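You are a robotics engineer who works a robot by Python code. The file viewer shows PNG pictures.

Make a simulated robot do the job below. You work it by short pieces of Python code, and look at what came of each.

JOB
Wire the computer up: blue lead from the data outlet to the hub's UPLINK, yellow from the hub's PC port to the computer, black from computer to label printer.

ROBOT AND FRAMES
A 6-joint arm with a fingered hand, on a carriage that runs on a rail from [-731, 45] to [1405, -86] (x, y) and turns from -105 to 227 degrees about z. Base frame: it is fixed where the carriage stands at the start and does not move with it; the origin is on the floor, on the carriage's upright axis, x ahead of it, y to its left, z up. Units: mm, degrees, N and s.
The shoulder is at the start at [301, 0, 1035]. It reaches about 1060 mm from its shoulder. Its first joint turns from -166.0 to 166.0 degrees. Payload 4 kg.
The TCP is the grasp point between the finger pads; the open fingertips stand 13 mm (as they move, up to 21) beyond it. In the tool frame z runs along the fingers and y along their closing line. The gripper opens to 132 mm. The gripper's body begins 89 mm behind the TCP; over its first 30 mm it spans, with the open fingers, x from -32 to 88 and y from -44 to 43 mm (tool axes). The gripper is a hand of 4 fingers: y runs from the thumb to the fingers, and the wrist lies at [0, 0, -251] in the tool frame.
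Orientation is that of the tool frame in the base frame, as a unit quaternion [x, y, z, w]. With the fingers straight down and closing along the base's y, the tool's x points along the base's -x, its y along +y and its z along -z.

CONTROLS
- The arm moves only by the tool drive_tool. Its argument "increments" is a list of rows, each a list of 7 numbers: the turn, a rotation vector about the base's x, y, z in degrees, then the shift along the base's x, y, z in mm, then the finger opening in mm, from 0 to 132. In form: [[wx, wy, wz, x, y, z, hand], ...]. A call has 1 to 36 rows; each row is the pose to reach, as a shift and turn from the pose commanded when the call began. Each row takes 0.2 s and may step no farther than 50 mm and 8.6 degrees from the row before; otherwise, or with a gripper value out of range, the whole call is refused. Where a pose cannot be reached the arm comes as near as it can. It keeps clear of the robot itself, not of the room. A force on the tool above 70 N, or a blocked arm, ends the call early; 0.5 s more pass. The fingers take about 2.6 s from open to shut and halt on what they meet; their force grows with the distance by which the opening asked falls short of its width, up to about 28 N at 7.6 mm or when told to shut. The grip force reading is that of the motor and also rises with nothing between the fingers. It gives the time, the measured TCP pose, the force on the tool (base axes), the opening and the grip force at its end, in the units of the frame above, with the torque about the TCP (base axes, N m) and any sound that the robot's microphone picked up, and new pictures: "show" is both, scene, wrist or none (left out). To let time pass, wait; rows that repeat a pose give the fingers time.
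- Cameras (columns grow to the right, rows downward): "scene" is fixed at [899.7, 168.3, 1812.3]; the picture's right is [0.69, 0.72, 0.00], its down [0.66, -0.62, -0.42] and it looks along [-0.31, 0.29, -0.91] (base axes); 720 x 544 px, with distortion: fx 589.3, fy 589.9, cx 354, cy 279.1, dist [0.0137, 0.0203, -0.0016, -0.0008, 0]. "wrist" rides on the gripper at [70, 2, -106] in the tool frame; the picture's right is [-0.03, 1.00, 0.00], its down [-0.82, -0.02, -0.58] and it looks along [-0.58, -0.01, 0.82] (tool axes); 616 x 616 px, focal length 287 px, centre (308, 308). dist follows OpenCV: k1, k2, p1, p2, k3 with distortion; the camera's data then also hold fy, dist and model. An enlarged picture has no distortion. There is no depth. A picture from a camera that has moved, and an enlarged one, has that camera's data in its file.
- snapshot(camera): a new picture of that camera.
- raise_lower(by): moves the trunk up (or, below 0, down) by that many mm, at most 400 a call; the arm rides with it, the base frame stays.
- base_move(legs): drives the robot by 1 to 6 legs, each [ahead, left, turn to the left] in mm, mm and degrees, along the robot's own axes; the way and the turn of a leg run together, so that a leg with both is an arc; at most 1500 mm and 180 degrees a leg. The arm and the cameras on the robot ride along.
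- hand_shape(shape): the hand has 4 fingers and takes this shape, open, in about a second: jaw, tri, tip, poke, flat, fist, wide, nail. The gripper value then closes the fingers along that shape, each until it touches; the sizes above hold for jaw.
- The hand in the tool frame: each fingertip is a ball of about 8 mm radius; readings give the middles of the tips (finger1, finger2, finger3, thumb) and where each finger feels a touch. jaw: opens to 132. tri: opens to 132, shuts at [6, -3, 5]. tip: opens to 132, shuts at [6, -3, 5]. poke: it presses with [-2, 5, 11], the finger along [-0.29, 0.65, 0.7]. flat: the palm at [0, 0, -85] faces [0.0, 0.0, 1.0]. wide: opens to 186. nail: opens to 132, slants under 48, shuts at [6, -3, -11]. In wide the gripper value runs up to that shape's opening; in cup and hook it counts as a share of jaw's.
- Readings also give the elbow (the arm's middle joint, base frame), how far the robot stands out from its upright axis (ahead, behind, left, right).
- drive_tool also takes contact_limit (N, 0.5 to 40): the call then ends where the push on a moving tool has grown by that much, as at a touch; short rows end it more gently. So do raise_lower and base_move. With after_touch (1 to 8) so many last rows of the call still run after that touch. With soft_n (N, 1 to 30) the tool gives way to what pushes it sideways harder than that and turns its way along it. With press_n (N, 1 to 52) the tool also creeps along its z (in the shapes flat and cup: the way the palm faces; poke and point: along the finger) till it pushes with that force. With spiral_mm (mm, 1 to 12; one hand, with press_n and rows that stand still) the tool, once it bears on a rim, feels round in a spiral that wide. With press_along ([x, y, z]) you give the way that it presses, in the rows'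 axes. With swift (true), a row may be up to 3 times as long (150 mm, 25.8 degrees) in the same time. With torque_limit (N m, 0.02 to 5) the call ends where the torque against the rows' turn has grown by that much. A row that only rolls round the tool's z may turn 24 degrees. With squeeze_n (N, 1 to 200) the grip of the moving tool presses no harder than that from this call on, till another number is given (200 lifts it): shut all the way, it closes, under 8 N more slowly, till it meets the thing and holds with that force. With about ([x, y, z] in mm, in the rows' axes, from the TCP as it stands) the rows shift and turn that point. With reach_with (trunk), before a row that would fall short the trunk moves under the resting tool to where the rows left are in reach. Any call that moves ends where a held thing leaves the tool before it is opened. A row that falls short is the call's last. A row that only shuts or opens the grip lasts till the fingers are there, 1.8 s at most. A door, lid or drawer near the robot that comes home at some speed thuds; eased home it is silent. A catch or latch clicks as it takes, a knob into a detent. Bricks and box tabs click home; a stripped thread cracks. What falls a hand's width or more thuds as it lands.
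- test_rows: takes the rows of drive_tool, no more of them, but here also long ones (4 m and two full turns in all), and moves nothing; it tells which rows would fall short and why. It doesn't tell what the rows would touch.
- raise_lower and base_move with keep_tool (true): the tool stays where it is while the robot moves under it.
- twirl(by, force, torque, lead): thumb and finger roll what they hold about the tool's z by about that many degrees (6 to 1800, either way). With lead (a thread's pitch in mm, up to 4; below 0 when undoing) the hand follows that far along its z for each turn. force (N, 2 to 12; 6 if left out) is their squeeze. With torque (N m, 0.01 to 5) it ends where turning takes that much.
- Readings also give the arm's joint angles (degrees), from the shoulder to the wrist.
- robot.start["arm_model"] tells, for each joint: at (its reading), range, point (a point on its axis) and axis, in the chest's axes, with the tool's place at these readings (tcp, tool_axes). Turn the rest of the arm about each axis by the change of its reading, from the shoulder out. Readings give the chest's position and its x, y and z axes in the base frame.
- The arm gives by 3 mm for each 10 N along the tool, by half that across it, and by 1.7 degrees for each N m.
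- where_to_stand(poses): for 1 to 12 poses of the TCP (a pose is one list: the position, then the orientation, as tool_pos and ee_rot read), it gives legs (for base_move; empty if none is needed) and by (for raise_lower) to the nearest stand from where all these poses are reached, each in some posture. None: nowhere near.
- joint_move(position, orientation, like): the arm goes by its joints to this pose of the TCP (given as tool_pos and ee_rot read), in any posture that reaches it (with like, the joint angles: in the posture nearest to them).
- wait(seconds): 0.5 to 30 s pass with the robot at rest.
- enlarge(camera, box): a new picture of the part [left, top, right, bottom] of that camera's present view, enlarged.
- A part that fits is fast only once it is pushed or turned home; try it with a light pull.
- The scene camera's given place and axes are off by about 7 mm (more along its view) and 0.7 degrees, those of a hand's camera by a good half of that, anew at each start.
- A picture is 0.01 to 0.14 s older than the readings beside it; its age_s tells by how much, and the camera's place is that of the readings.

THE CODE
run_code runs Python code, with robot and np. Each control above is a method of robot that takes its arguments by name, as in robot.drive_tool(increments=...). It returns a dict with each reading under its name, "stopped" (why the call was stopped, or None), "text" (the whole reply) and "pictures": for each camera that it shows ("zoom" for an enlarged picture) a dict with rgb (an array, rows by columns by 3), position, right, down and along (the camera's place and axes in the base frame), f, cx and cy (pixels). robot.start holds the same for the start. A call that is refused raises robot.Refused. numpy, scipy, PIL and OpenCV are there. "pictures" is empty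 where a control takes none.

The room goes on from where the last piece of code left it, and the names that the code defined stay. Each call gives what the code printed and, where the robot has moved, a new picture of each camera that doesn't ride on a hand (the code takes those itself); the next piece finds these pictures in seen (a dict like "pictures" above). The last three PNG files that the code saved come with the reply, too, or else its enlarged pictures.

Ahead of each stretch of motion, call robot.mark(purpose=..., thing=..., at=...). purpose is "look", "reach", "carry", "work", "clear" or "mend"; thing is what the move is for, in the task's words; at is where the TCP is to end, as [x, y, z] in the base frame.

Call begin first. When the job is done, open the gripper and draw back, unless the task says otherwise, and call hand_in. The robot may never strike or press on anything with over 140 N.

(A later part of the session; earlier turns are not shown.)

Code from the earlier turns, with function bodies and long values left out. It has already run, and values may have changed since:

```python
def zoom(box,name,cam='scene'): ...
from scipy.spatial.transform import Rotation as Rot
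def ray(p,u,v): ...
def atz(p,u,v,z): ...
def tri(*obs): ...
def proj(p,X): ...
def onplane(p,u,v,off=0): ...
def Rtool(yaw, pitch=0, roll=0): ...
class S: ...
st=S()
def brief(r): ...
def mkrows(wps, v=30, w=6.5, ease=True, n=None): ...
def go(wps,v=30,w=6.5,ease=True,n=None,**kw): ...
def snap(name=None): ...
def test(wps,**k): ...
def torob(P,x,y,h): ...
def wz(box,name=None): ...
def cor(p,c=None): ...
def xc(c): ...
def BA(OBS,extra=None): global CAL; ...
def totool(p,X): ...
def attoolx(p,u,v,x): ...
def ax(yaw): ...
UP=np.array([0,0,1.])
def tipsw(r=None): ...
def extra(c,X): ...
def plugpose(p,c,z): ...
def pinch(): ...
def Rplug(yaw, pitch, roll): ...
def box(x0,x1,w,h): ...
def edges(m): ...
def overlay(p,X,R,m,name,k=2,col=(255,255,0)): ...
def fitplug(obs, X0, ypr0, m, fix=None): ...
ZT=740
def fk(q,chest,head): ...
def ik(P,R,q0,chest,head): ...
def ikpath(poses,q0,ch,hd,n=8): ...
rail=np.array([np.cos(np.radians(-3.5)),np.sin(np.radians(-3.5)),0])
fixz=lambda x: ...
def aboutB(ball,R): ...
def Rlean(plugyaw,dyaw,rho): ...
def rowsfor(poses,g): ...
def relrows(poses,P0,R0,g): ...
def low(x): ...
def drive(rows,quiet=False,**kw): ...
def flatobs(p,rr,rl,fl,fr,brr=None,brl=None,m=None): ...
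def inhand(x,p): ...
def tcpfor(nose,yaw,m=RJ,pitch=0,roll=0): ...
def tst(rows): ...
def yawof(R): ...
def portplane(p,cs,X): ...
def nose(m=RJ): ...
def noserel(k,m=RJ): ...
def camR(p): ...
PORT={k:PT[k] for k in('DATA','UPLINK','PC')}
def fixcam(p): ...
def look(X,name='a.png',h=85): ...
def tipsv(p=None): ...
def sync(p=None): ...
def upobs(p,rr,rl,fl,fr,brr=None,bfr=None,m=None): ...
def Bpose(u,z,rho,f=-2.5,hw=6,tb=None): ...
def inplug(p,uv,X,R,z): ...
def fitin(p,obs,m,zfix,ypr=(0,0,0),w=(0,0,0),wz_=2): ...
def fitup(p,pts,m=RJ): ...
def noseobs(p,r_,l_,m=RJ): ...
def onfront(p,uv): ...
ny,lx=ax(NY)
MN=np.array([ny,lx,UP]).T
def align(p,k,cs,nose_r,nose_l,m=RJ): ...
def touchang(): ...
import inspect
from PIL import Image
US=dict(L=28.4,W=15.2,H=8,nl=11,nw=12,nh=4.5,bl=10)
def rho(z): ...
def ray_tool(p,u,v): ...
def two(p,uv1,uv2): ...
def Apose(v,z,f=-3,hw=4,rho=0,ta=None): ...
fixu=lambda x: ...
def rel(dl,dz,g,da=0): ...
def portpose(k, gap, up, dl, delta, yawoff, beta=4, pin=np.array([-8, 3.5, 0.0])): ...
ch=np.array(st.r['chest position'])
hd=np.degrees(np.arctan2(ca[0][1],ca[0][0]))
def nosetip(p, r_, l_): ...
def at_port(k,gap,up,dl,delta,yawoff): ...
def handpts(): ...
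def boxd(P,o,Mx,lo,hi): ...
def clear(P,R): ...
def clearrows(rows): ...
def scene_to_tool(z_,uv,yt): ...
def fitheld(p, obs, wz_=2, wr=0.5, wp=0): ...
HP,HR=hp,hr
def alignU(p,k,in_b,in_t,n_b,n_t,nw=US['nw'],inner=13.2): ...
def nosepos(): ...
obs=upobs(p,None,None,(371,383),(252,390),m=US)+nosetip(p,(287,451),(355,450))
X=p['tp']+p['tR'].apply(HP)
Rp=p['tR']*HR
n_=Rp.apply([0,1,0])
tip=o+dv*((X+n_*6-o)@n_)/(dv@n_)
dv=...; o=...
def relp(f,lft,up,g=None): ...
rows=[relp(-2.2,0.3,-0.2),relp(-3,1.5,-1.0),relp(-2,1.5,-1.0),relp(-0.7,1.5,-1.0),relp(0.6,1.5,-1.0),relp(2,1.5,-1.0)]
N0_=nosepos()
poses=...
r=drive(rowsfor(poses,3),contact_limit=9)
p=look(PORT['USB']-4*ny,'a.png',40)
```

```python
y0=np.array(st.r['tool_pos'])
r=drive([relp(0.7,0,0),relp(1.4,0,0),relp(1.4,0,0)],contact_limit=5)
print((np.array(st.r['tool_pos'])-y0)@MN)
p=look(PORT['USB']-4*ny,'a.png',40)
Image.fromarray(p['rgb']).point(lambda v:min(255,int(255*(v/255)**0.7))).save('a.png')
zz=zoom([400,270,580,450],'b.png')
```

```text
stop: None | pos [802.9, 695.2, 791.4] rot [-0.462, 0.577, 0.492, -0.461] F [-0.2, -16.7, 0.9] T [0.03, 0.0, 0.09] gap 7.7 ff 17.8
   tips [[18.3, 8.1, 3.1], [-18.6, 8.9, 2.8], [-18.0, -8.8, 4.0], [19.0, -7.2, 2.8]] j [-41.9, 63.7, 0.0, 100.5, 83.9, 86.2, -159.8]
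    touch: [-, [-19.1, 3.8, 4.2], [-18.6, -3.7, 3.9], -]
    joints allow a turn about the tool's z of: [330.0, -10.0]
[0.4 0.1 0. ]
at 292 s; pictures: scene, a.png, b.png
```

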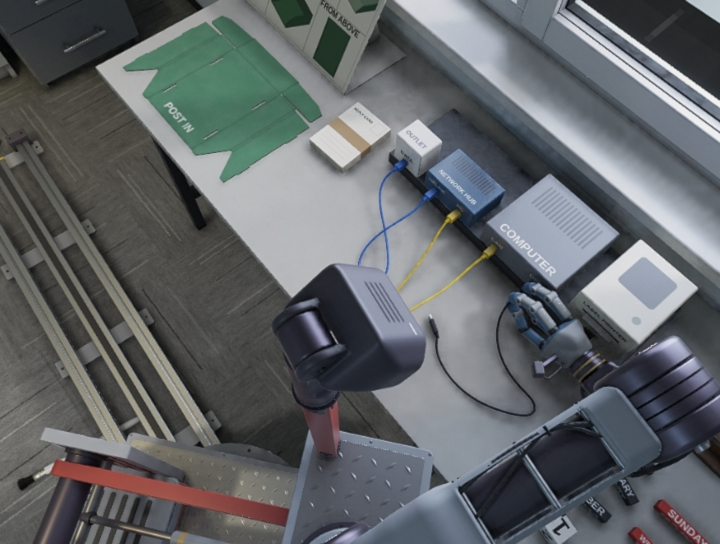

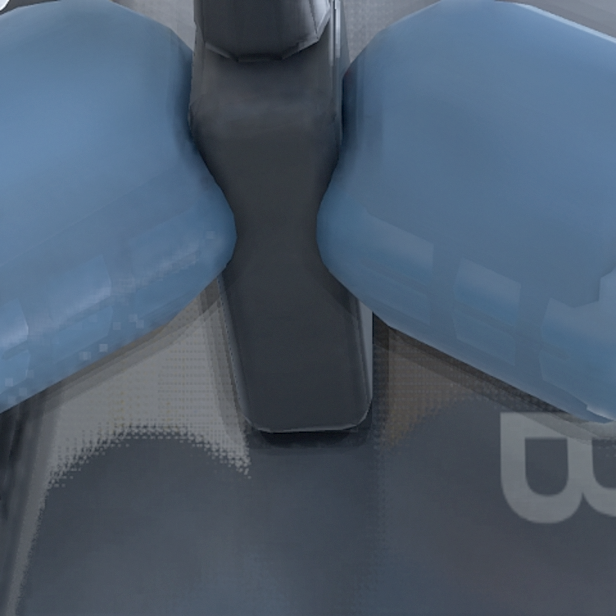

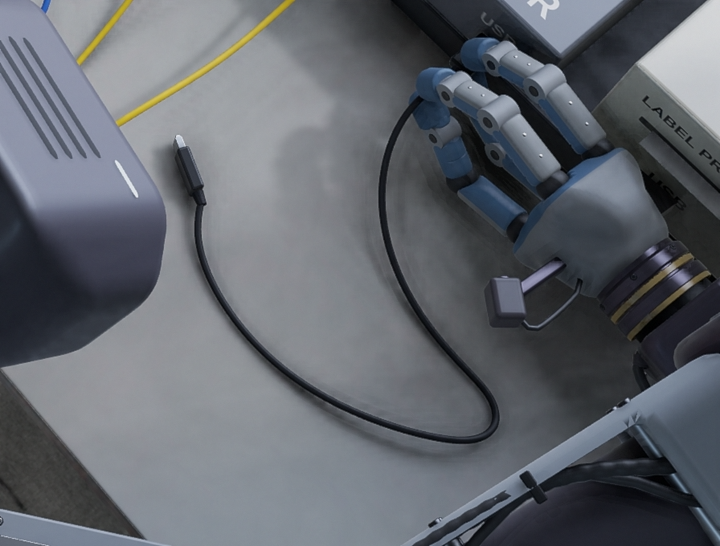

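```python
t_=atz(cor(zz),178,135,750);b_=atz(cor(zz),197,191,752);f_=atz(cor(zz),182,148,752)
k1c=(b_+f_)/2;y1=np.degrees(np.arctan2(*(f_-b_)[1::-1]));print(t_,f_,b_,k1c,y1)
for uv in[(120,122),(160,100),(200,75),(250,38)]: print('yellow',atz(cor(zz),*uv,783))
for uv in[(200,210),(205,260),(250,340),(330,400),(420,435),(480,438),(496,410),(470,375),(410,295)]: print('black',atz(cor(zz),*uv,743))
q0=np.array(st.r['joint angles'])
def pickpose(cc,yaw,h=10.5,f=-7.5,beta=2):
    R=Rtool(yaw,beta,0);return np.array([cc[0],cc[1],ZT])+f*ax(yaw)[0]+h*UP-R.apply([-18,0,5]),R
Pk,Rk=pickpose(k1c,y1);print(Pk)
print(robot.where_to_stand(poses=[[float(v) for v in list(P)+list(R.as_quat())] for P,R in[(Pk,Rk),at_port('PUSB',-9,0,0,6,0),at_port('PUSB',30,40,0,12,0)]])['text'][:400])
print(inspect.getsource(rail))
for turn in(0,12,18):
    h2=hd+turn;c2_=np.array([676.1,-42.1,0])+Rot.from_euler('z',turn,degrees=True).apply(ch-[676.1,-42.1,0]);print('turn',turn,c2_)
    qa,_=ik(Pk+[0,0,60],Rk,np.array([-70,30,0,120,0,25,-130.]),c2_,h2)
    ikpath([(Pk,Rk),(np.array([830,560,850.]),Rlean(125,0,25)),at_port('PUSB',35,40,0,12,3),at_port('PUSB',-9,0,0,6,1)],qa,c2_,h2)
```

```text
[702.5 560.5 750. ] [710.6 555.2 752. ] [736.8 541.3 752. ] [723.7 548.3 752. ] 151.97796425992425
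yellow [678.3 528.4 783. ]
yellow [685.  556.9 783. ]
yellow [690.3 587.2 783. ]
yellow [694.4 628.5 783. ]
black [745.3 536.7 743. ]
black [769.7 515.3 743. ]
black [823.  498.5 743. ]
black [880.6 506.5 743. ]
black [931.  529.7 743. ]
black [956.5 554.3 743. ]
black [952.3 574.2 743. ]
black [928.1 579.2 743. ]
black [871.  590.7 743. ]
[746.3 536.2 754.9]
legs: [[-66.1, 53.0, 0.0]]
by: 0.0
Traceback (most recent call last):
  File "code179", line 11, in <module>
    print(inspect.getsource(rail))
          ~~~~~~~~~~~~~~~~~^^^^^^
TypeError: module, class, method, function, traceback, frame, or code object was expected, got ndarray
at 292 s; pictures: scene
```

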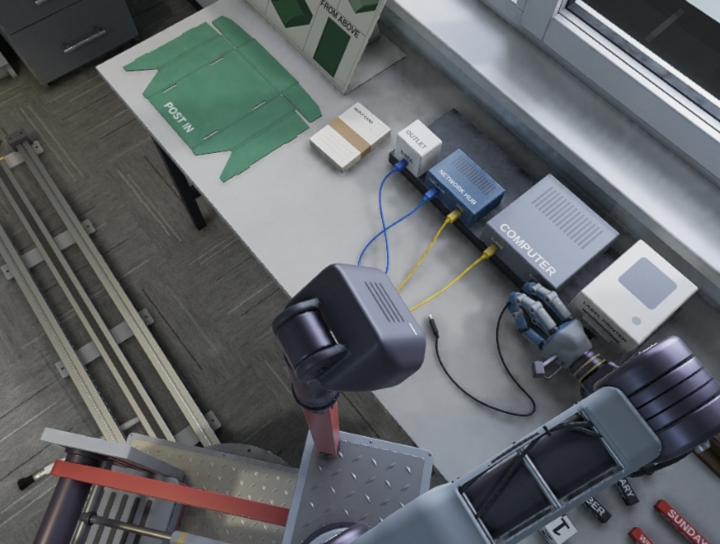

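```python
Pc0=st.p.copy();Rc0=st.R
pin=Pc0+Rc0.apply([-18,0,4])-4.2*ny
def tilt(dl,up,df,ang):
    R=Rot.from_rotvec(-ny*ang,degrees=True)*Rc0
    return pin+dl*lx+up*UP+df*ny-R.apply([-18,0,4]),R
rows=rowsfor([tilt(0,0,0.5,0)],3)+rowsfor([tilt(0,0,0,0.5)],9)+rowsfor([tilt(0,0,0,1.5),tilt(-1,0.1,0,2.5)],14)+rowsfor([tilt(-7,0.8,0,4),tilt(-15,2,-1,6),tilt(-21,7,-3,8)],14)
P3,R3=tilt(-23,35,-12,14)
p_save=(st.p.copy(),st.R,st.g)
print([clear(st.p+np.array(r_[3:6]),Rot.from_rotvec(r_[:3],degrees=True)*st.R)['blocks'] for r_ in rows],clearrows(rows))
# continue from the last of these rows
st.p=p_save[0]+np.array(rows[-1][3:6]);st.R=Rot.from_rotvec(rows[-1][:3],degrees=True)*p_save[1];st.g=14
PE,RE=np.array([846,560,835.]),Rtool(150,0,0)
more=mkrows([(P3,R3,16),(np.array([838,610,850.]),Rlean(120,0,32),18),(PE,RE,18)],v=24,w=6.8)
poses=[(st.p+np.array(r_[3:6]),Rot.from_rotvec(r_[:3],degrees=True)*st.R,r_[6]) for r_ in more]
st.p,st.R,st.g=p_save
rows+=[rowsfor([(P,R)],g)[0] for P,R,g in poses]
print(len(rows),tst(rows),clearrows(rows[7:]))
A=np.array(rows);print(np.abs(np.diff(A[:,3:6],axis=0)).max())
qq=ikpath([w[:2] for w in poses[::3]]+[(PE,RE)],st.r['joint angles'],ch,hd,n=3)
```

```text
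[np.float64(5.0), np.float64(7.0), np.float64(11.0), np.float64(16.0), np.float64(22.0), np.float64(29.0), np.float64(41.0)] {'printer': 1.0, 'label': -4.0, 'computer': 6.0, 'blocks': 5.0, 'stand': 55.0, 'stand2': 61.0, 'table': 5.0}
27 every row is in reach {'printer': 10.0, 'label': 1.0, 'computer': 13.0, 'blocks': 60.0, 'stand': 94.0, 'stand2': 74.0, 'table': 34.0}
13.131223068170357
[ -40.4   55.4  105.1   79.1   77.2 -156.8] err 0.0 wrist [1062.6  650.7  880.3] j5 79.0 84.0 j7 -160.0 -157.0
[ -41.5   48.5  106.7   70.8   71.5 -153.4] err 0.0 wrist [1053.4  656.   939.6] j5 71.0 79.0 j7 -157.0 -153.0
[ -44.3   43.2  105.4   55.7   67.3 -149.7] err 0.0 wrist [1029.6  673.   995.3] j5 56.0 71.0 j7 -153.0 -150.0
[ -49.1   38.   105.4   39.2   63.  -145.7] err 0.0 wrist [ 983.6  679.1 1044.6] j5 39.0 56.0 j7 -150.0 -146.0
[ -54.9   32.5  109.6   25.5   55.1 -144.8] err 0.0 wrist [ 928.7  657.1 1077. ] j5 25.0 39.0 j7 -146.0 -145.0
[ -60.2   27.2  117.2   14.6   43.5 -145.1] err 0.0 wrist [ 884.   611.7 1089.8] j5 15.0 25.0 j7 -146.0 -145.0
[ -64.7   24.   123.7    3.4   33.7 -141. ] err 0.0 wrist [ 852.7  570.3 1088.2] j5 3.0 15.0 j7 -145.0 -141.0
[ -65.8   23.4  125.3    0.    31.4 -139.2] err 0.0 wrist [ 846.   560.  1086.4] j5 0.0 3.0 j7 -141.0 -139.0
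at 292 s; pictures: scene
```

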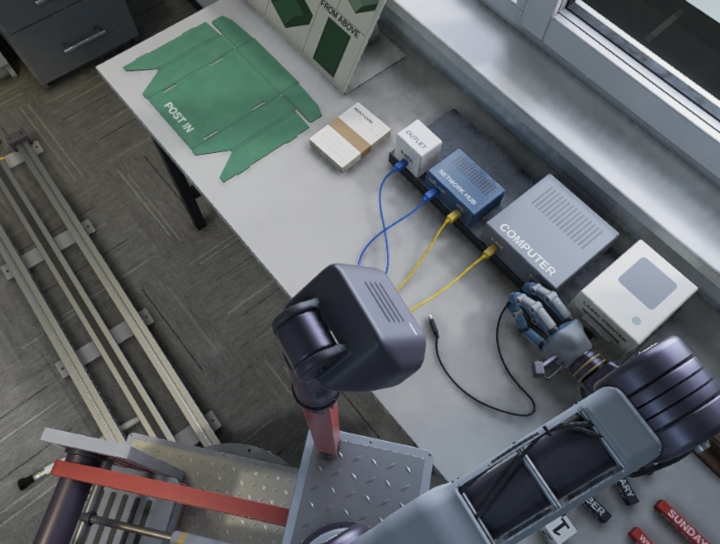

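```python
def tilt(dl,up,df,ang,yo=0):
    R=Rot.from_euler('z',-yo,degrees=True)*Rot.from_rotvec(-ny*ang,degrees=True)*Rc0
    return pin+dl*lx+up*UP+df*ny-R.apply([-18,0,4]),R
rows=rowsfor([tilt(0,0,0.5,0)],3)+rowsfor([tilt(0,0,0,0.5,1)],9)+rowsfor([tilt(0,0,0,1.5,3),tilt(-1,0.1,0,2.5,4.5)],14)+rowsfor([tilt(-7,0.8,-1,4,6),tilt(-15,2,-3,6,6.5),tilt(-21,7,-7,8,6.5)],14)
P3,R3=tilt(-23,35,-20,14,4)
st.p=p_save[0]+np.array(rows[-1][3:6]);st.R=Rot.from_rotvec(rows[-1][:3],degrees=True)*p_save[1];st.g=14
more=mkrows([(P3,R3,16),(np.array([838,605,850.]),Rlean(118,0,32),18),(PE,RE,18)],v=24,w=6.8)
poses=[(st.p+np.array(r_[3:6]),Rot.from_rotvec(r_[:3],degrees=True)*st.R,r_[6]) for r_ in more]
st.p,st.R,st.g=p_save
rows+=[rowsfor([(P,R)],g)[0] for P,R,g in poses]
print(len(rows),tst(rows),clearrows(rows[2:]))
robot.mark(purpose='clear',thing='black lead plug in the computer',at=[float(v) for v in PE])
drive(rows)
q=snap();Image.fromarray(q['rgb']).save('b.png')
```

```text
28 every row is in reach {'printer': 12.0, 'label': 4.0, 'computer': 8.0, 'blocks': 10.0, 'stand': 69.0, 'stand2': 78.0, 'table': 6.0}
stop: None | pos [845.2, 560.4, 834.3] rot [0.966, -0.259, -0.002, 0.002] F [0.7, -0.5, 0.0] T [0.04, 0.0, 0.01] gap 16.7 ff 0.1
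   tips [[18.6, 16.9, 4.3], [-18.3, 16.8, 5.2], [-18.7, -16.4, 5.0], [18.2, -16.5, 5.0]] j [-65.8, 23.4, 0.0, 125.3, 0.6, 31.4, -139.6]
    joints allow a turn about the tool's z of: [310.0, -30.0]
at 298 s; pictures: scene, b.png
```

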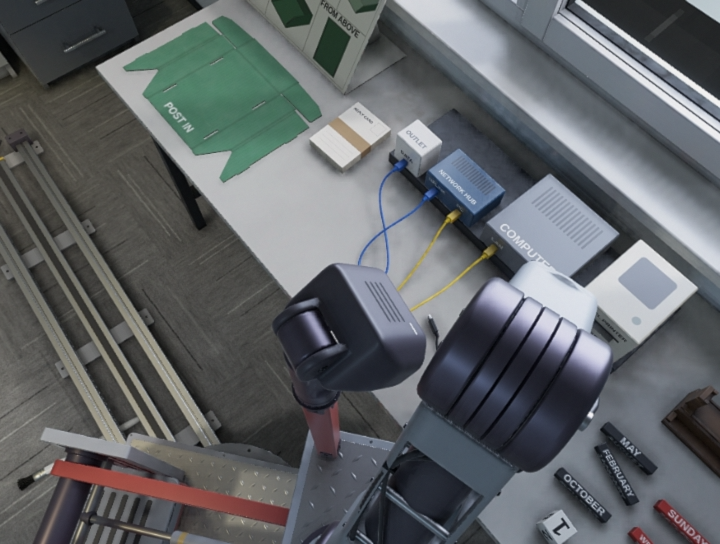

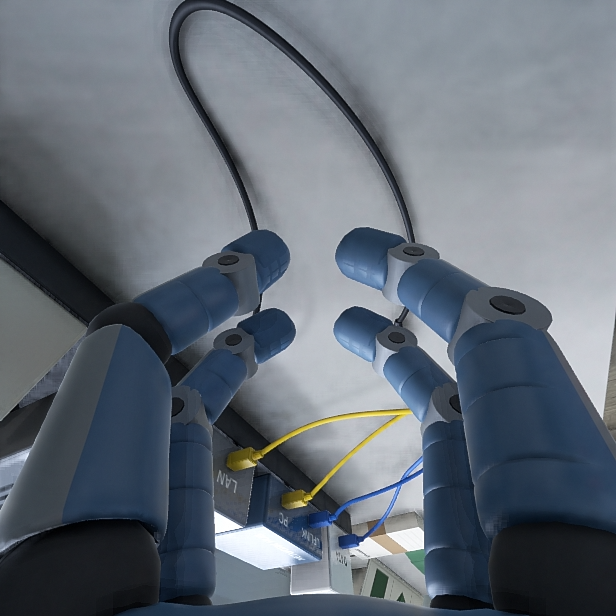

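```python
robot.mark(purpose='reach',thing='black lead plug for the label printer',at=[float(v) for v in Pk])
r=robot.base_move(legs=[[-78.3,62.3,0]]);st.r=r;brief(r)
print(r['chest position'],r['robot x, y, heading'])
ch=np.array(st.r['chest position']);ca=np.array(st.r['chest axes']);hd=np.degrees(np.arctan2(ca[0][1],ca[0][0]))
q=snap();Image.fromarray(q['rgb']).save('b.png')
p=look(k1c,'a.png',50);sync()
```

```text
stop: None | pos [748.7, 567.7, 834.0] rot [0.966, -0.26, -0.002, 0.002] F [-0.9, 0.2, 0.0] T [0.01, 0.0, -0.03] gap 16.7 ff 0.2
   tips [[18.6, 16.9, 4.3], [-18.3, 16.8, 5.2], [-18.7, -16.4, 5.0], [18.2, -16.5, 5.0]] j [-65.8, 23.4, 0.0, 125.3, 0.6, 31.4, -139.6]
[829.8, 140.1, 1013.4] [577.9, -36.8, 34.9]
at 300 s; pictures: scene, b.png, a.png
```

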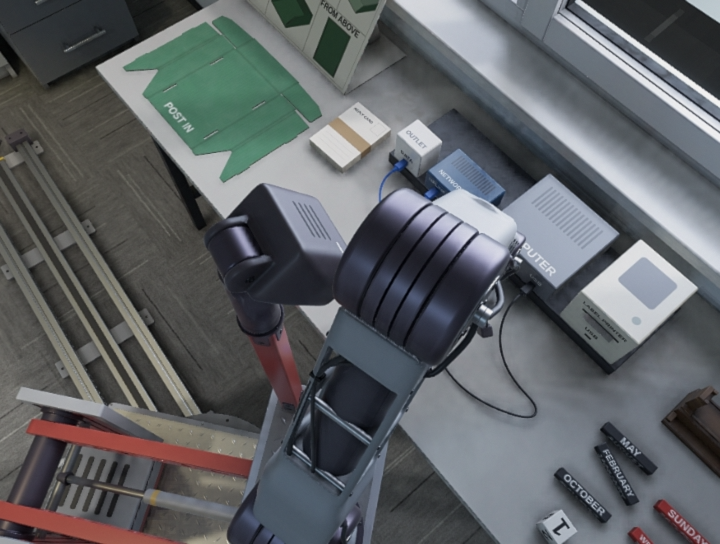

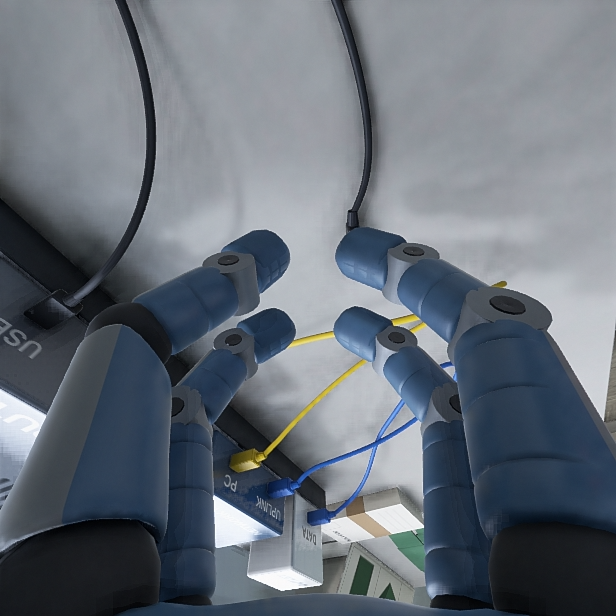

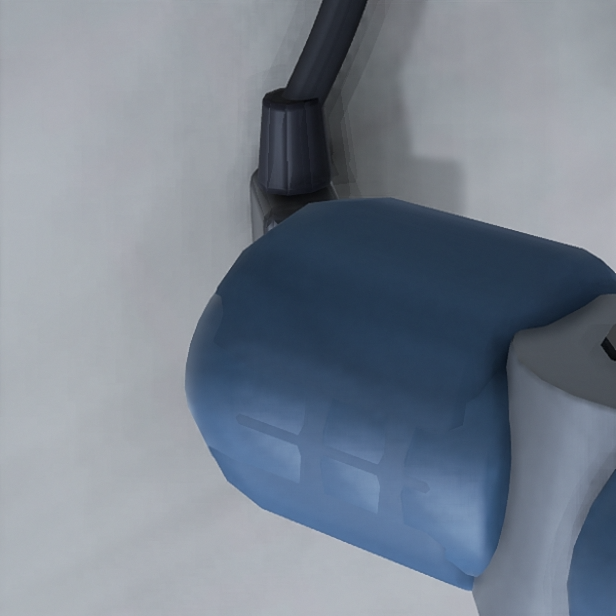

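```python
b0=atz(cor(p),291,100,750.5);b1=atz(cor(p),295,192,751.3);print(b0,b1,np.degrees(np.arctan2(*(b1-b0)[1::-1])))
k1c=b1+14*ax(152)[0]
Pk,Rk=pickpose(k1c,152)
wps=[(Pk+[0,2,45],Rk,18),(Pk+[0,0,22],Rk,18)]
rows=mkrows(wps,v=16);print(len(rows),tst(rows),Pk)
drive(rows)
p=look(np.array([k1c[0],k1c[1],750.]),'a.png',75)
q=snap();Image.fromarray(q['rgb']).save('b.png');st.v=p
```

```text
[745.3 539.9 750.5] [736.8 543.8 751.3] 155.82878402615134
6 every row is in reach [747.1 538.3 754.9]
stop: None | pos [745.9, 537.6, 775.4] rot [0.97, -0.243, -0.014, -0.005] F [0.3, -0.3, 0.5] T [0.01, 0.0, -0.03] gap 16.7 ff 0.0
   tips [[18.6, 16.9, 4.3], [-18.3, 16.8, 5.2], [-18.7, -16.4, 5.0], [18.2, -16.5, 5.0]] j [-66.1, 28.2, 0.0, 132.1, 3.9, 18.6, -144.4]
    joints allow a turn about the tool's z of: [320.0, -20.0]
at 302 s; pictures: scene, a.png, b.png
```

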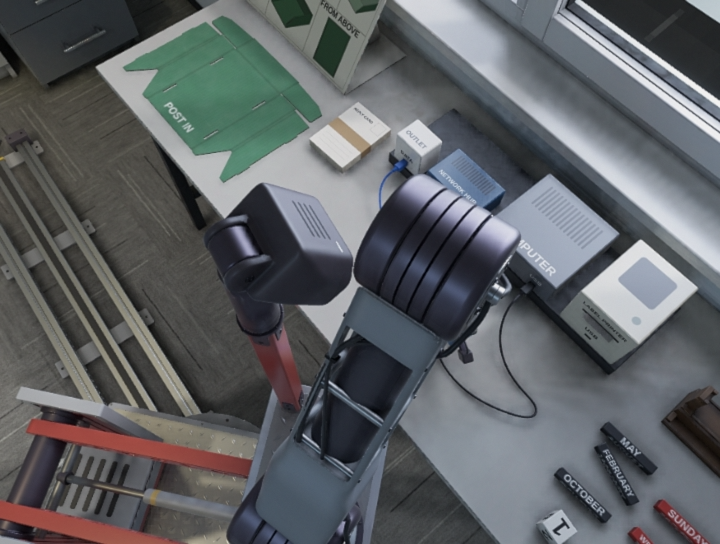

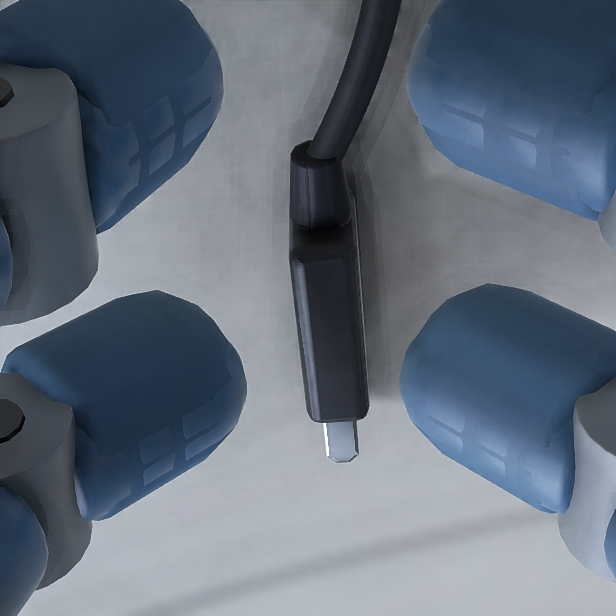

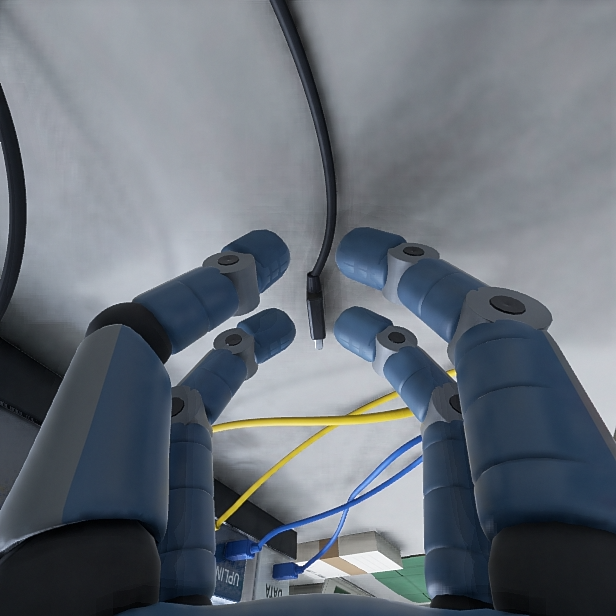

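```python
K1=fitplug(upobs(p,(293,257),(356,255),(367,418),(313,422),m=US)+nosetip(p,(327,455),(358,454)),[724,550,747.6],[154,0,90],US,fixu)
c=np.array([K1[0],K1[1],ZT]);yw=K1[3];a,l=ax(yw);M=np.array([a,l,UP]).T
sync(p)
Pk,Rk=pickpose(c,yw-3,h=10.7,f=-6.5,beta=1.5)
rows=mkrows([(Pk+[0,0,8],Rk,15),(Pk,Rk,14)],v=8);rows+=[rows[-1][:6]+[g] for g in(10,6.5,3,3)]
print(len(rows),tst(rows),Pk)
drive(rows);print(st.r.get('touch'))
p=look(c+8*UP,'a.png',85)
```

```text
fit [721.8 548.6 747.7 155.8  -0.9  90.2] cost 1.6
8 every row is in reach [743.7 537.3 755.2]
stop: None | pos [745.0, 538.4, 756.6] rot [0.972, -0.234, -0.015, -0.002] F [-0.2, 1.0, -0.3] T [0.01, 0.04, -0.01] gap 4.7 ff 10.5
   tips [[17.9, 3.6, 3.4], [-18.1, 8.2, 3.9], [-18.6, -10.8, 3.3], [18.3, -4.8, 2.6]] j [-66.1, 31.1, 0.0, 131.9, 5.6, 16.1, -147.3]
    mean force: [0.06, -0.24, 0.07]
    touch: [-, [-18.4, 2.9, 4.4], [-17.2, -6.7, 4.3], -]
    joints allow a turn about the tool's z of: [320.0, -20.0]
[None, [-18.4, 2.9, 4.4], [-17.2, -6.7, 4.3], None]
at 305 s; pictures: scene, a.png
```

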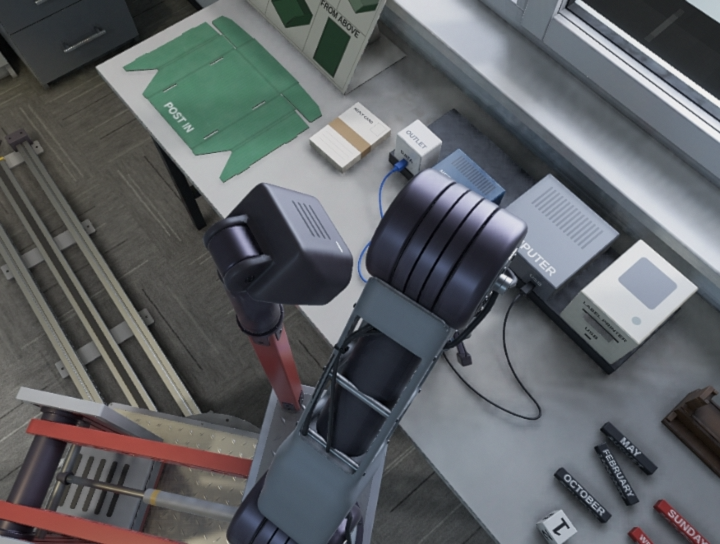

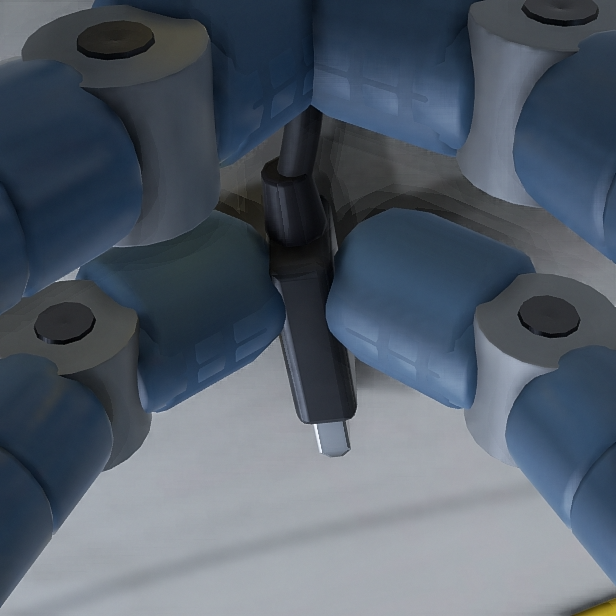

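```python
obs=upobs(p,(273,274),(329,268),(356,417),(300,423),m=US)+nosetip(p,(320,452),(351,449))
x=fitplug(obs,c+7.6*UP,[yw,0,90],US,fixu)
overlay(p,x[:3],Rplug(*x[3:]),US,'a.png')
HP,HR=inhand(x,p);print(HP,(HR*Rplug(0,0,90).inv()*Rot.from_quat([0,1,0,0])).as_euler('ZYX',degrees=True))
print('pinch in plug',Rplug(*x[3:]).inv().apply(tipsv(p)[1:3]-x[:3]))
sync(p)
Pb,Rb=at_port('PUSB',30,30,0,12,2)
wps=[(st.p+[2,0,28],Rtool(151,1,2),3),(np.array([800,552,832.]),Rlean(135,0,18),3),(np.array([880,595,845.]),Rlean(105,0,50),3),(Pb,Rb,3)]
rows=mkrows(wps,v=22,w=6.5);print(len(rows),tst(rows),Pb,clearrows(rows))
qq=ikpath([w[:2] for w in wps]+[at_port('PUSB',0,0,0,6,1),at_port('PUSB',-14,0,0,5,1)],st.r['joint angles'],ch,hd)
print(clear(*at_port('PUSB',0,0,0,6.5,1)),clear(*at_port('PUSB',-14,0,0,6,1)))
```

```text
fit [721.  549.4 747.7 160.2  -0.4  90. ] cost 1.9
[-26.6  -0.    9.8] [-7.2  2.2  0.1]
pinch in plug [[-7.6  5.6 -9.2]
 [-9.5  6.1  9.7]]
22 every row is in reach [935.8 642.5 826.3] {'printer': 49.0, 'label': 37.0, 'computer': 100.0, 'blocks': 41.0, 'stand': 94.0, 'stand2': 89.0, 'table': 15.0}
[ -65.5   27.7  130.5    5.3   22.8 -145.3] err 0.0 wrist [ 755.   542.8 1035.8] j5 5.0 6.0 j7 -147.0 -145.0
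[ -51.9   28.   120.    16.5   46.8 -150.9] err 0.0 wrist [ 854.9  607.  1071.1] j5 5.0 16.0 j7 -151.0 -145.0
[ -29.9   42.6  103.9   37.4   74.7 -154.1] err 0.0 wrist [1066.   644.9 1006.6] j5 16.0 37.0 j7 -156.0 -151.0
[ -18.2   58.8   95.2   59.1   91.2 -150.6] err 0.0 wrist [1179.4  608.3  878.2] j5 37.0 59.0 j7 -154.0 -151.0
[ -19.5   67.8   84.8   61.8   97.3 -148.9] err 0.0 wrist [1187.4  642.1  821.4] j5 59.0 62.0 j7 -151.0 -149.0
[ -20.1   69.3   81.6   63.    98.7 -147.2] err 0.0 wrist [1188.8  656.1  816.9] j5 62.0 63.0 j7 -149.0 -147.0
{'printer': np.float64(18.0), 'label': np.float64(6.0), 'computer': np.float64(91.0), 'blocks': np.float64(5.0), 'stand': np.float64(36.0), 'stand2': np.float64(50.0), 'table': np.float64(8.0)} {'printer': np.float64(4.0), 'label': np.float64(-7.0), 'computer': np.float64(88.0), 'blocks': np.float64(6.0), 'stand': np.float64(24.0), 'stand2': np.float64(36.0), 'table': np.float64(8.0)}
at 305 s; pictures: scene, a.png
```

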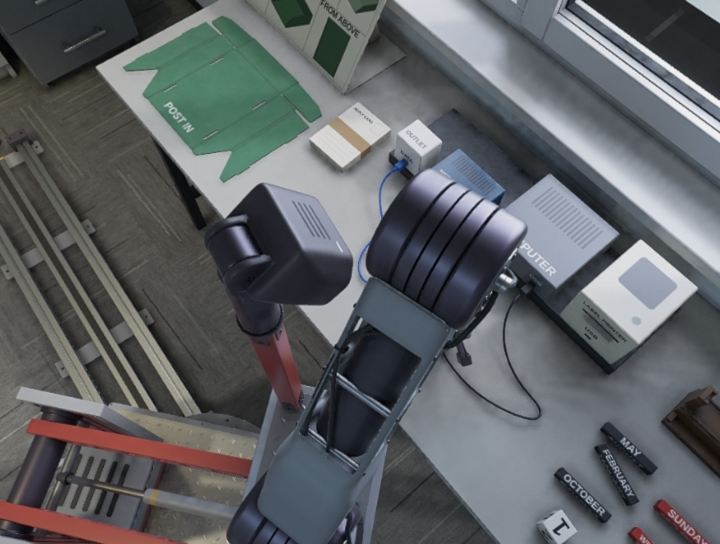

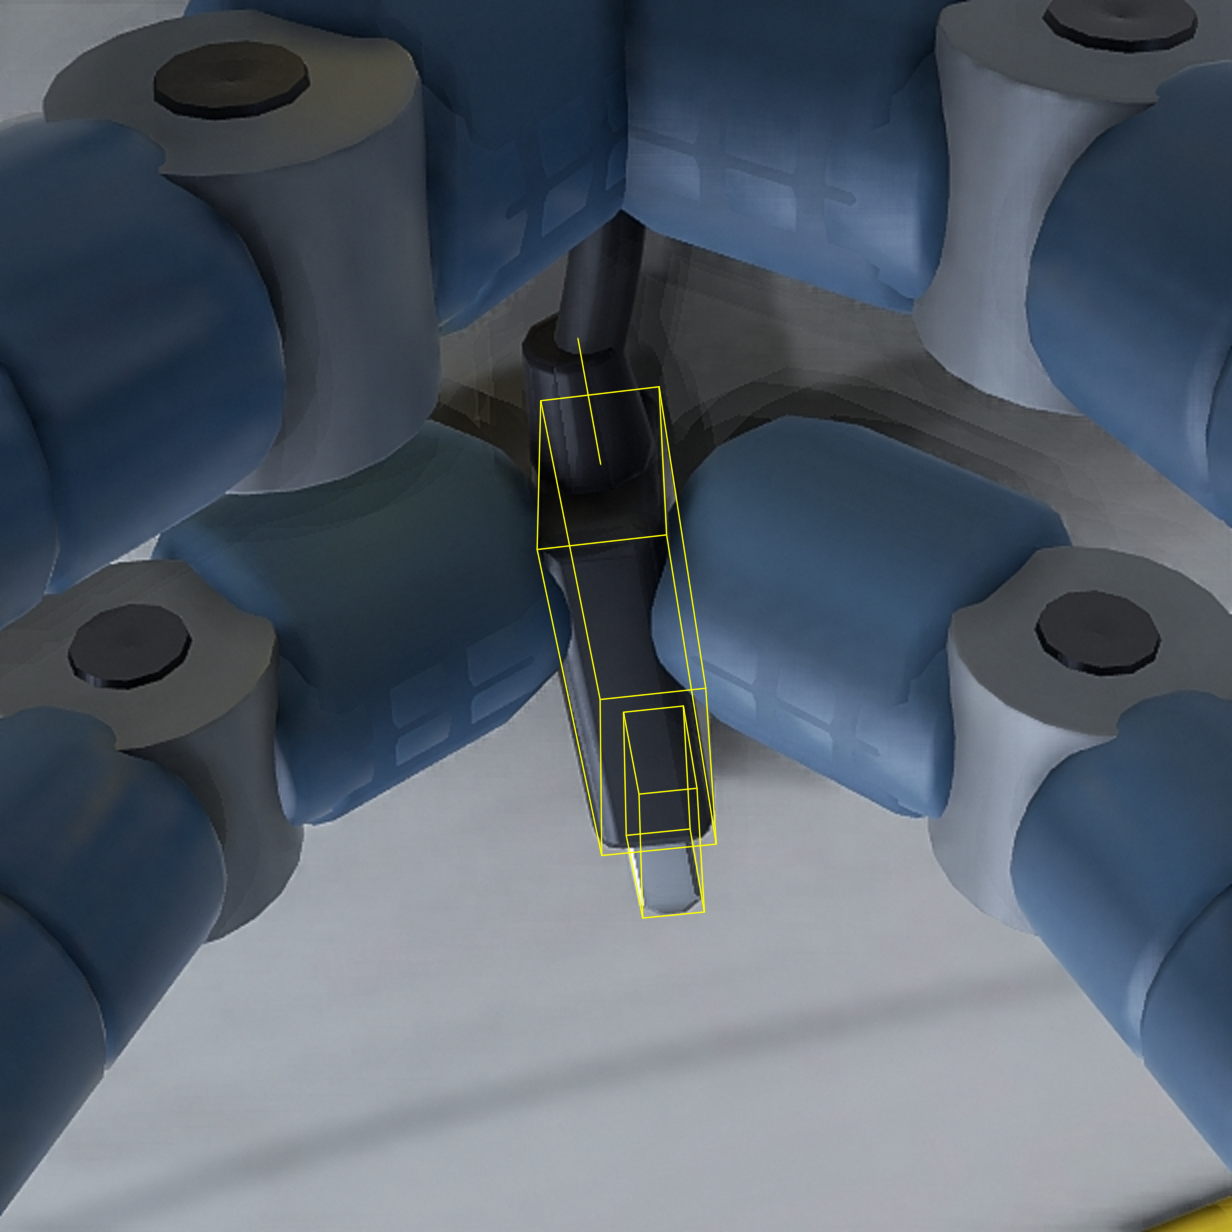

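```python
robot.mark(purpose='carry',thing='black lead plug to the label printer USB port',at=[float(v) for v in at_port('PUSB',2,0,0,6.5,3)[0]])
drive(rows);print(st.r.get('touch'))
q=snap();Image.fromarray(q['rgb']).save('b.png')
p=look(st.p+st.R.apply(HP)+8*ny-10*UP,'a.png',85)
zz=zoom([480,260,720,500],'c.png')
```

```text
stop: stopped in row 3: the held thing left the tool; the commanded pose is now the measured one | pos [744.9, 538.5, 768.6] rot [0.971, -0.24, -0.014, 0.004] F [0.3, 0.0, -0.4] T [0.0, -0.01, 0.01] gap 3.7 ff 0.1
   tips [[17.7, 9.4, 4.6], [-18.1, 11.8, 7.2], [-17.6, -9.7, 5.7], [18.4, -9.7, 5.0]] j [-65.9, 29.5, 0.0, 131.2, 5.2, 19.2, -146.2]
    touch: [-, [-19.2, 4.9, 6.0], [-18.5, -3.2, 6.5], -]
    joints allow a turn about the tool's z of: [320.0, -20.0]
    stopped in row 3: the held thing left the tool; the commanded pose is now the measured one
[None, [-19.2, 4.9, 6.0], [-18.5, -3.2, 6.5], None]
at 306 s; pictures: scene, b.png, a.png, c.png
```

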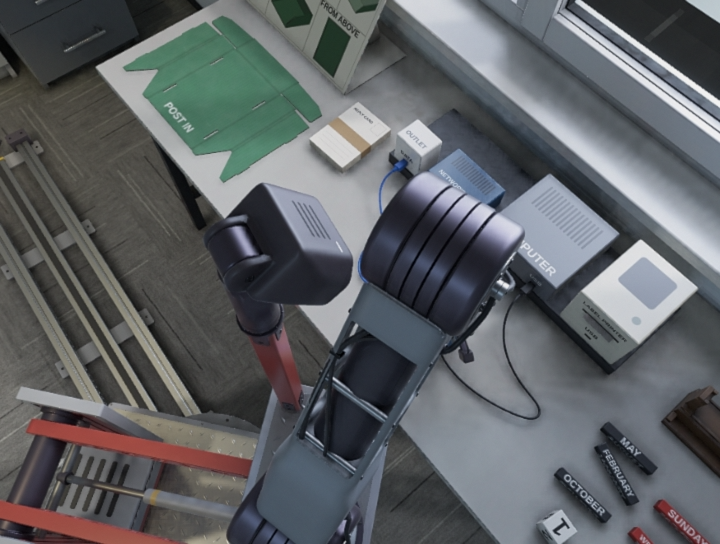

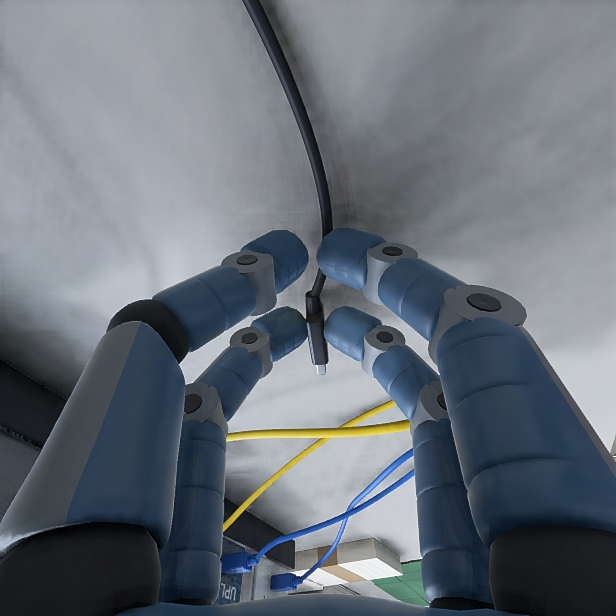

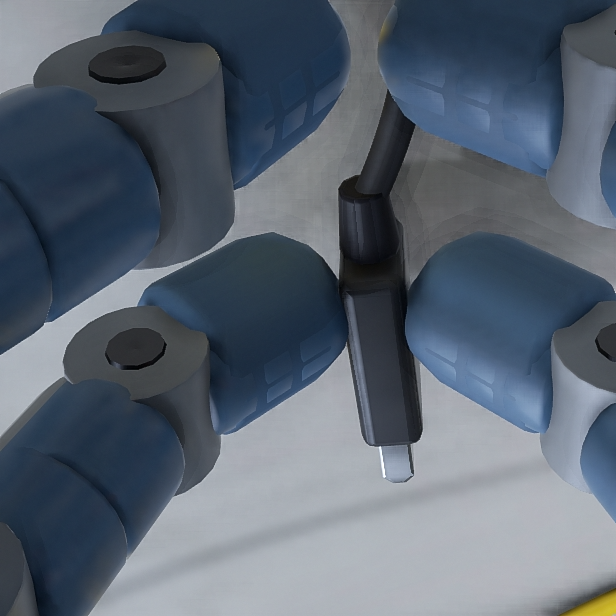

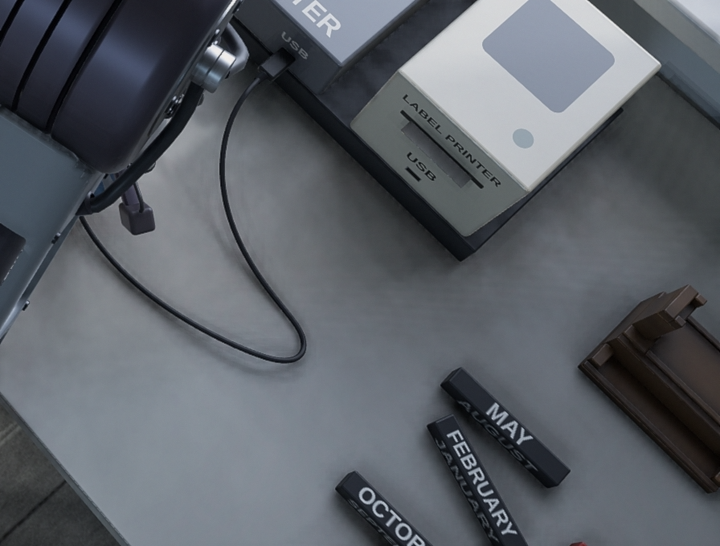

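```python
robot.mark(purpose='mend',thing='black lead plug: firm up the pinch',at=[float(v) for v in st.p])
drive([[0,0,0,0,0,0,0]]*3,squeeze_n=200);print(st.r.get('touch'))
p=look(st.p+st.R.apply(HP),'a.png',85)
```

```text
stop: None | pos [744.9, 538.2, 768.9] rot [0.971, -0.24, -0.014, 0.005] F [0.6, -0.2, 0.2] T [-0.01, -0.01, 0.01] gap 0.0 ff 28.2
   tips [[17.8, 5.2, 7.1], [-18.1, 10.3, 5.7], [-18.0, -8.3, 4.8], [18.6, -3.6, 6.9]] j [-65.9, 29.5, 0.0, 131.2, 5.2, 19.2, -146.1]
    mean force: [0.03, -0.11, -0.3]
    touch: [-, [-19.0, 5.0, 4.9], [-18.4, -3.0, 4.7], -]
    joints allow a turn about the tool's z of: [320.0, -20.0]
[None, [-19.0, 5.0, 4.9], [-18.4, -3.0, 4.7], None]
at 307 s; pictures: scene, a.png
```

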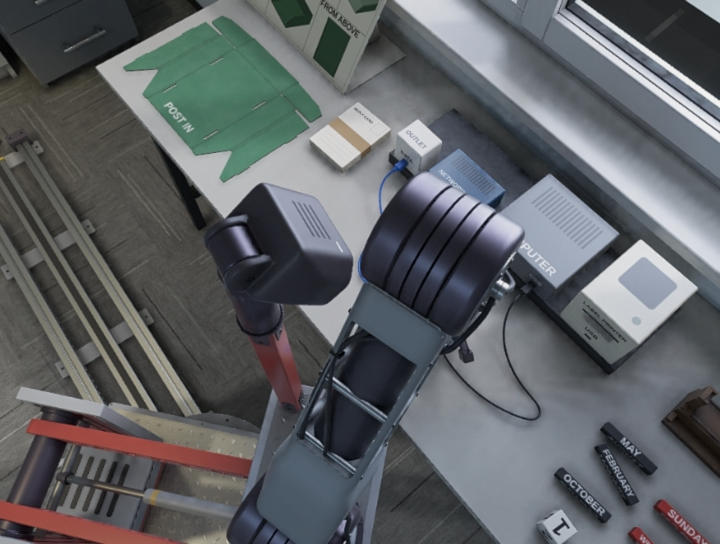

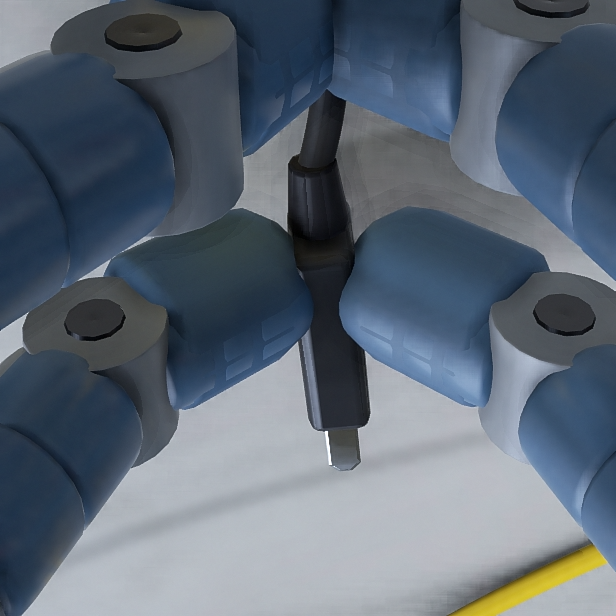

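```python
obs=upobs(p,(298,268),(353,264),(370,425),(314,431),m=US)+nosetip(p,(330,464),(361,462))
def show(hp,hr): print(hp,(hr*Rplug(0,0,90).inv()*Rot.from_quat([0,1,0,0])).as_euler('ZYX',degrees=True),'pinch',hr.inv().apply(np.array(st.r['fingertips'])[1:3].mean(0)-hp))
for wz_,wp in[(2,.3),(.5,.05),(.1,.02)]:
    hp,hr=fitheld(p,obs,wz_=wz_,wp=wp);show(hp,hr)
hp,hr=fitheld(p,obs,wz_=.5,wp=.05)
overlay(p,p['tp']+p['tR'].apply(hp),p['tR']*hr,US,'a.png')
p3=look(st.p+st.R.apply(HP),'b.png',45);st.v=p
Image.fromarray(p3['rgb']).point(lambda v:min(255,int(255*(v/255)**0.6))).save('b.png')
```

```text
shift [-0.8  2.4 -0.1 -0.5 -2.6  4.8] cost 3.0
[-27.4   2.4   9.7] [-4.6 -2.7  0.5] pinch [-9.2  4.9  0.7]
shift [-0.6  2.4 -0.3 -0.5 -2.6  4.8] cost 1.9
[-27.2   2.4   9.5] [-4.6 -2.7  0.5] pinch [-9.1  4.7  0.7]
shift [-0.1  2.4 -0.9 -0.5 -2.6  4.5] cost 1.9
[-26.7   2.4   8.9] [-4.6 -2.3  0.5] pinch [-8.5  4.   0.7]
shift [-0.6  2.4 -0.3 -0.5 -2.6  4.8] cost 1.9
at 307 s; pictures: a.png, b.png
```

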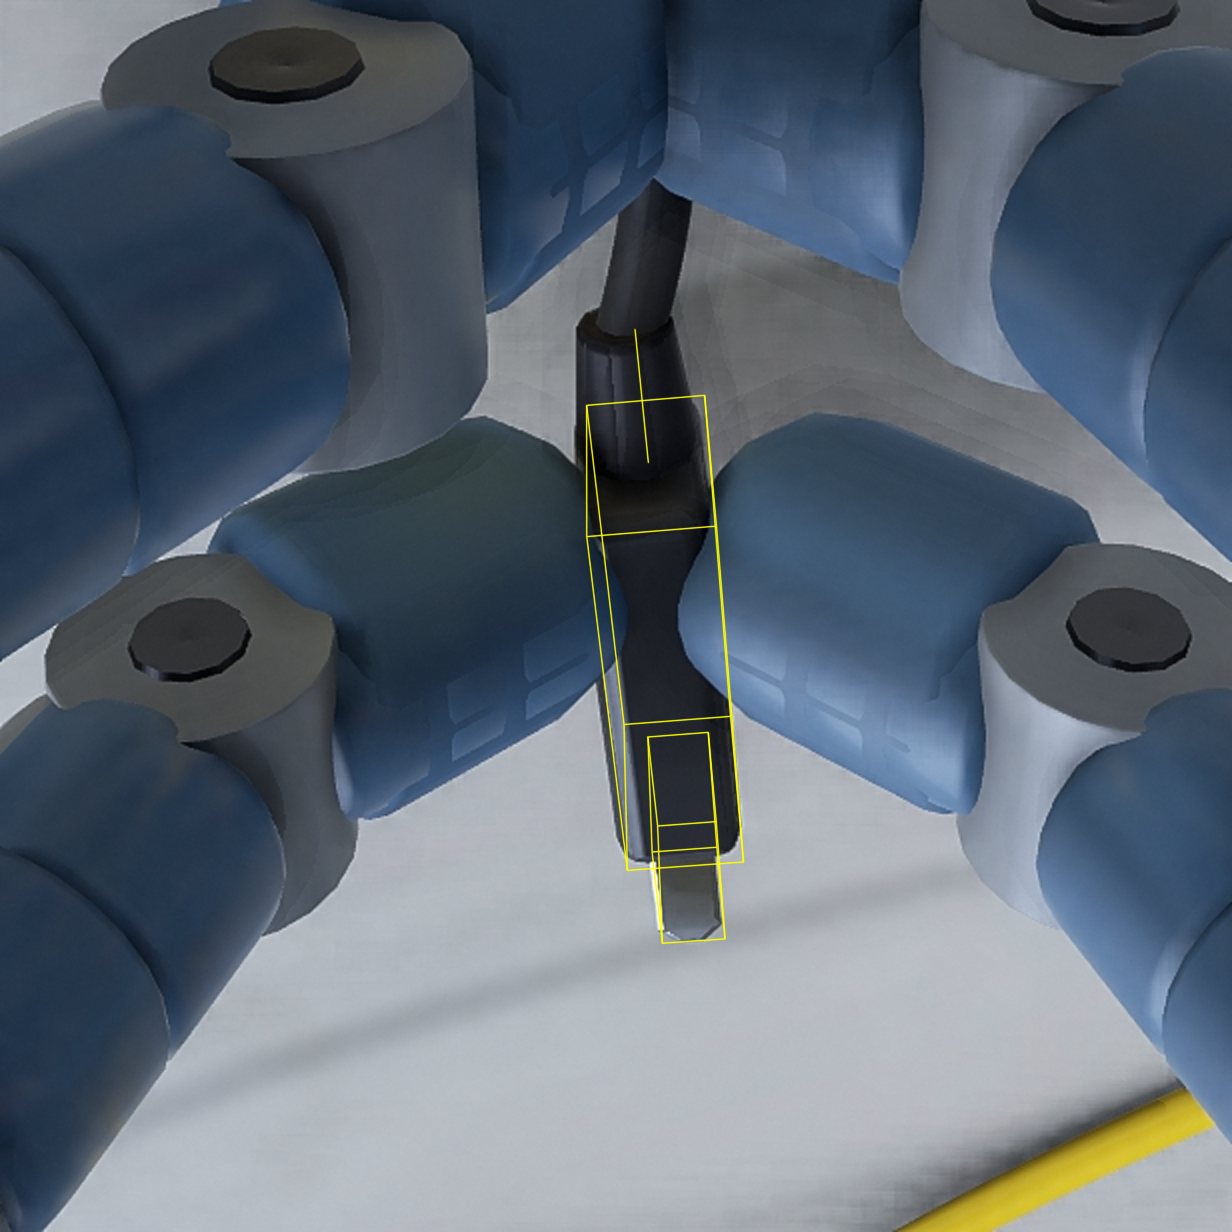

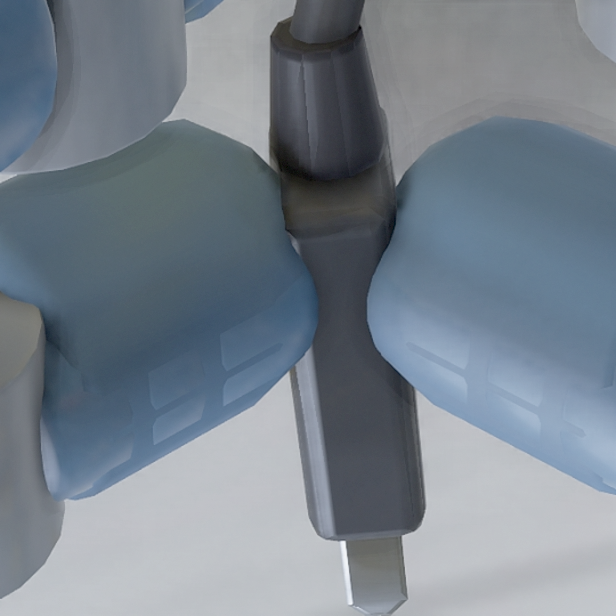

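```python
HP,HR=hp,hr;sync(p)
for g_,yo in[(0,5),(-5,8),(-10,11)]: print(g_,yo,clear(*at_port('PUSB',g_,0,0,6.5,yo)))
Pb,Rb=at_port('PUSB',28,28,0,12,6)
wps=[(st.p+[4,0,22],Rtool(149,1,3),0),(np.array([800,552,832.]),Rlean(135,0,18),0),(np.array([880,595,845.]),Rlean(103,0,50),0),(Pb,Rb,0)]
rows=mkrows(wps,v=22,w=6.5);print(len(rows),tst(rows),Pb,clearrows(rows))
robot.mark(purpose='carry',thing='black lead plug to the label printer USB port',at=[float(v) for v in at_port('PUSB',2,0,0,6.5,5)[0]])
drive(rows);print(st.r.get('touch'))
q=snap();Image.fromarray(q['rgb']).save('b.png')
p=look(st.p+st.R.apply(HP)+8*ny-8*UP,'a.png',85)
zz=zoom([480,260,720,500],'c.png')
```

```text
0 5 {'printer': np.float64(20.0), 'label': np.float64(8.0), 'computer': np.float64(90.0), 'blocks': np.float64(0.0), 'stand': np.float64(31.0), 'stand2': np.float64(48.0), 'table': np.float64(5.0)}
-5 8 {'printer': np.float64(16.0), 'label': np.float64(5.0), 'computer': np.float64(87.0), 'blocks': np.float64(-0.0), 'stand': np.float64(36.0), 'stand2': np.float64(54.0), 'table': np.float64(5.0)}
-10 11 {'printer': np.float64(12.0), 'label': np.float64(2.0), 'computer': np.float64(84.0), 'blocks': np.float64(-1.0), 'stand': np.float64(41.0), 'stand2': np.float64(59.0), 'table': np.float64(5.0)}
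21 every row is in reach [935.1 643.8 821.2] {'printer': 48.0, 'label': 36.0, 'computer': 99.0, 'blocks': 36.0, 'stand': 86.0, 'stand2': 83.0, 'table': 27.0}
stop: None | pos [937.2, 645.1, 822.7] rot [-0.486, 0.602, 0.454, -0.441] F [-0.2, 0.4, -0.7] T [-0.02, 0.05, -0.01] gap 0.0 ff 27.7
   tips [[17.8, 5.2, 7.1], [-18.1, 10.3, 5.7], [-17.9, -6.7, 4.8], [17.4, -3.7, 5.4]] j [-18.4, 59.8, 0.0, 93.7, 58.5, 92.2, -151.9]
    touch: [-, [-19.2, 6.7, 4.8], [-18.1, -3.4, 5.3], -]
    joints allow a turn about the tool's z of: [320.0, -20.0]
[None, [-19.2, 6.7, 4.8], [-18.1, -3.4, 5.3], None]
at 312 s; pictures: scene, b.png, a.png, c.png
```

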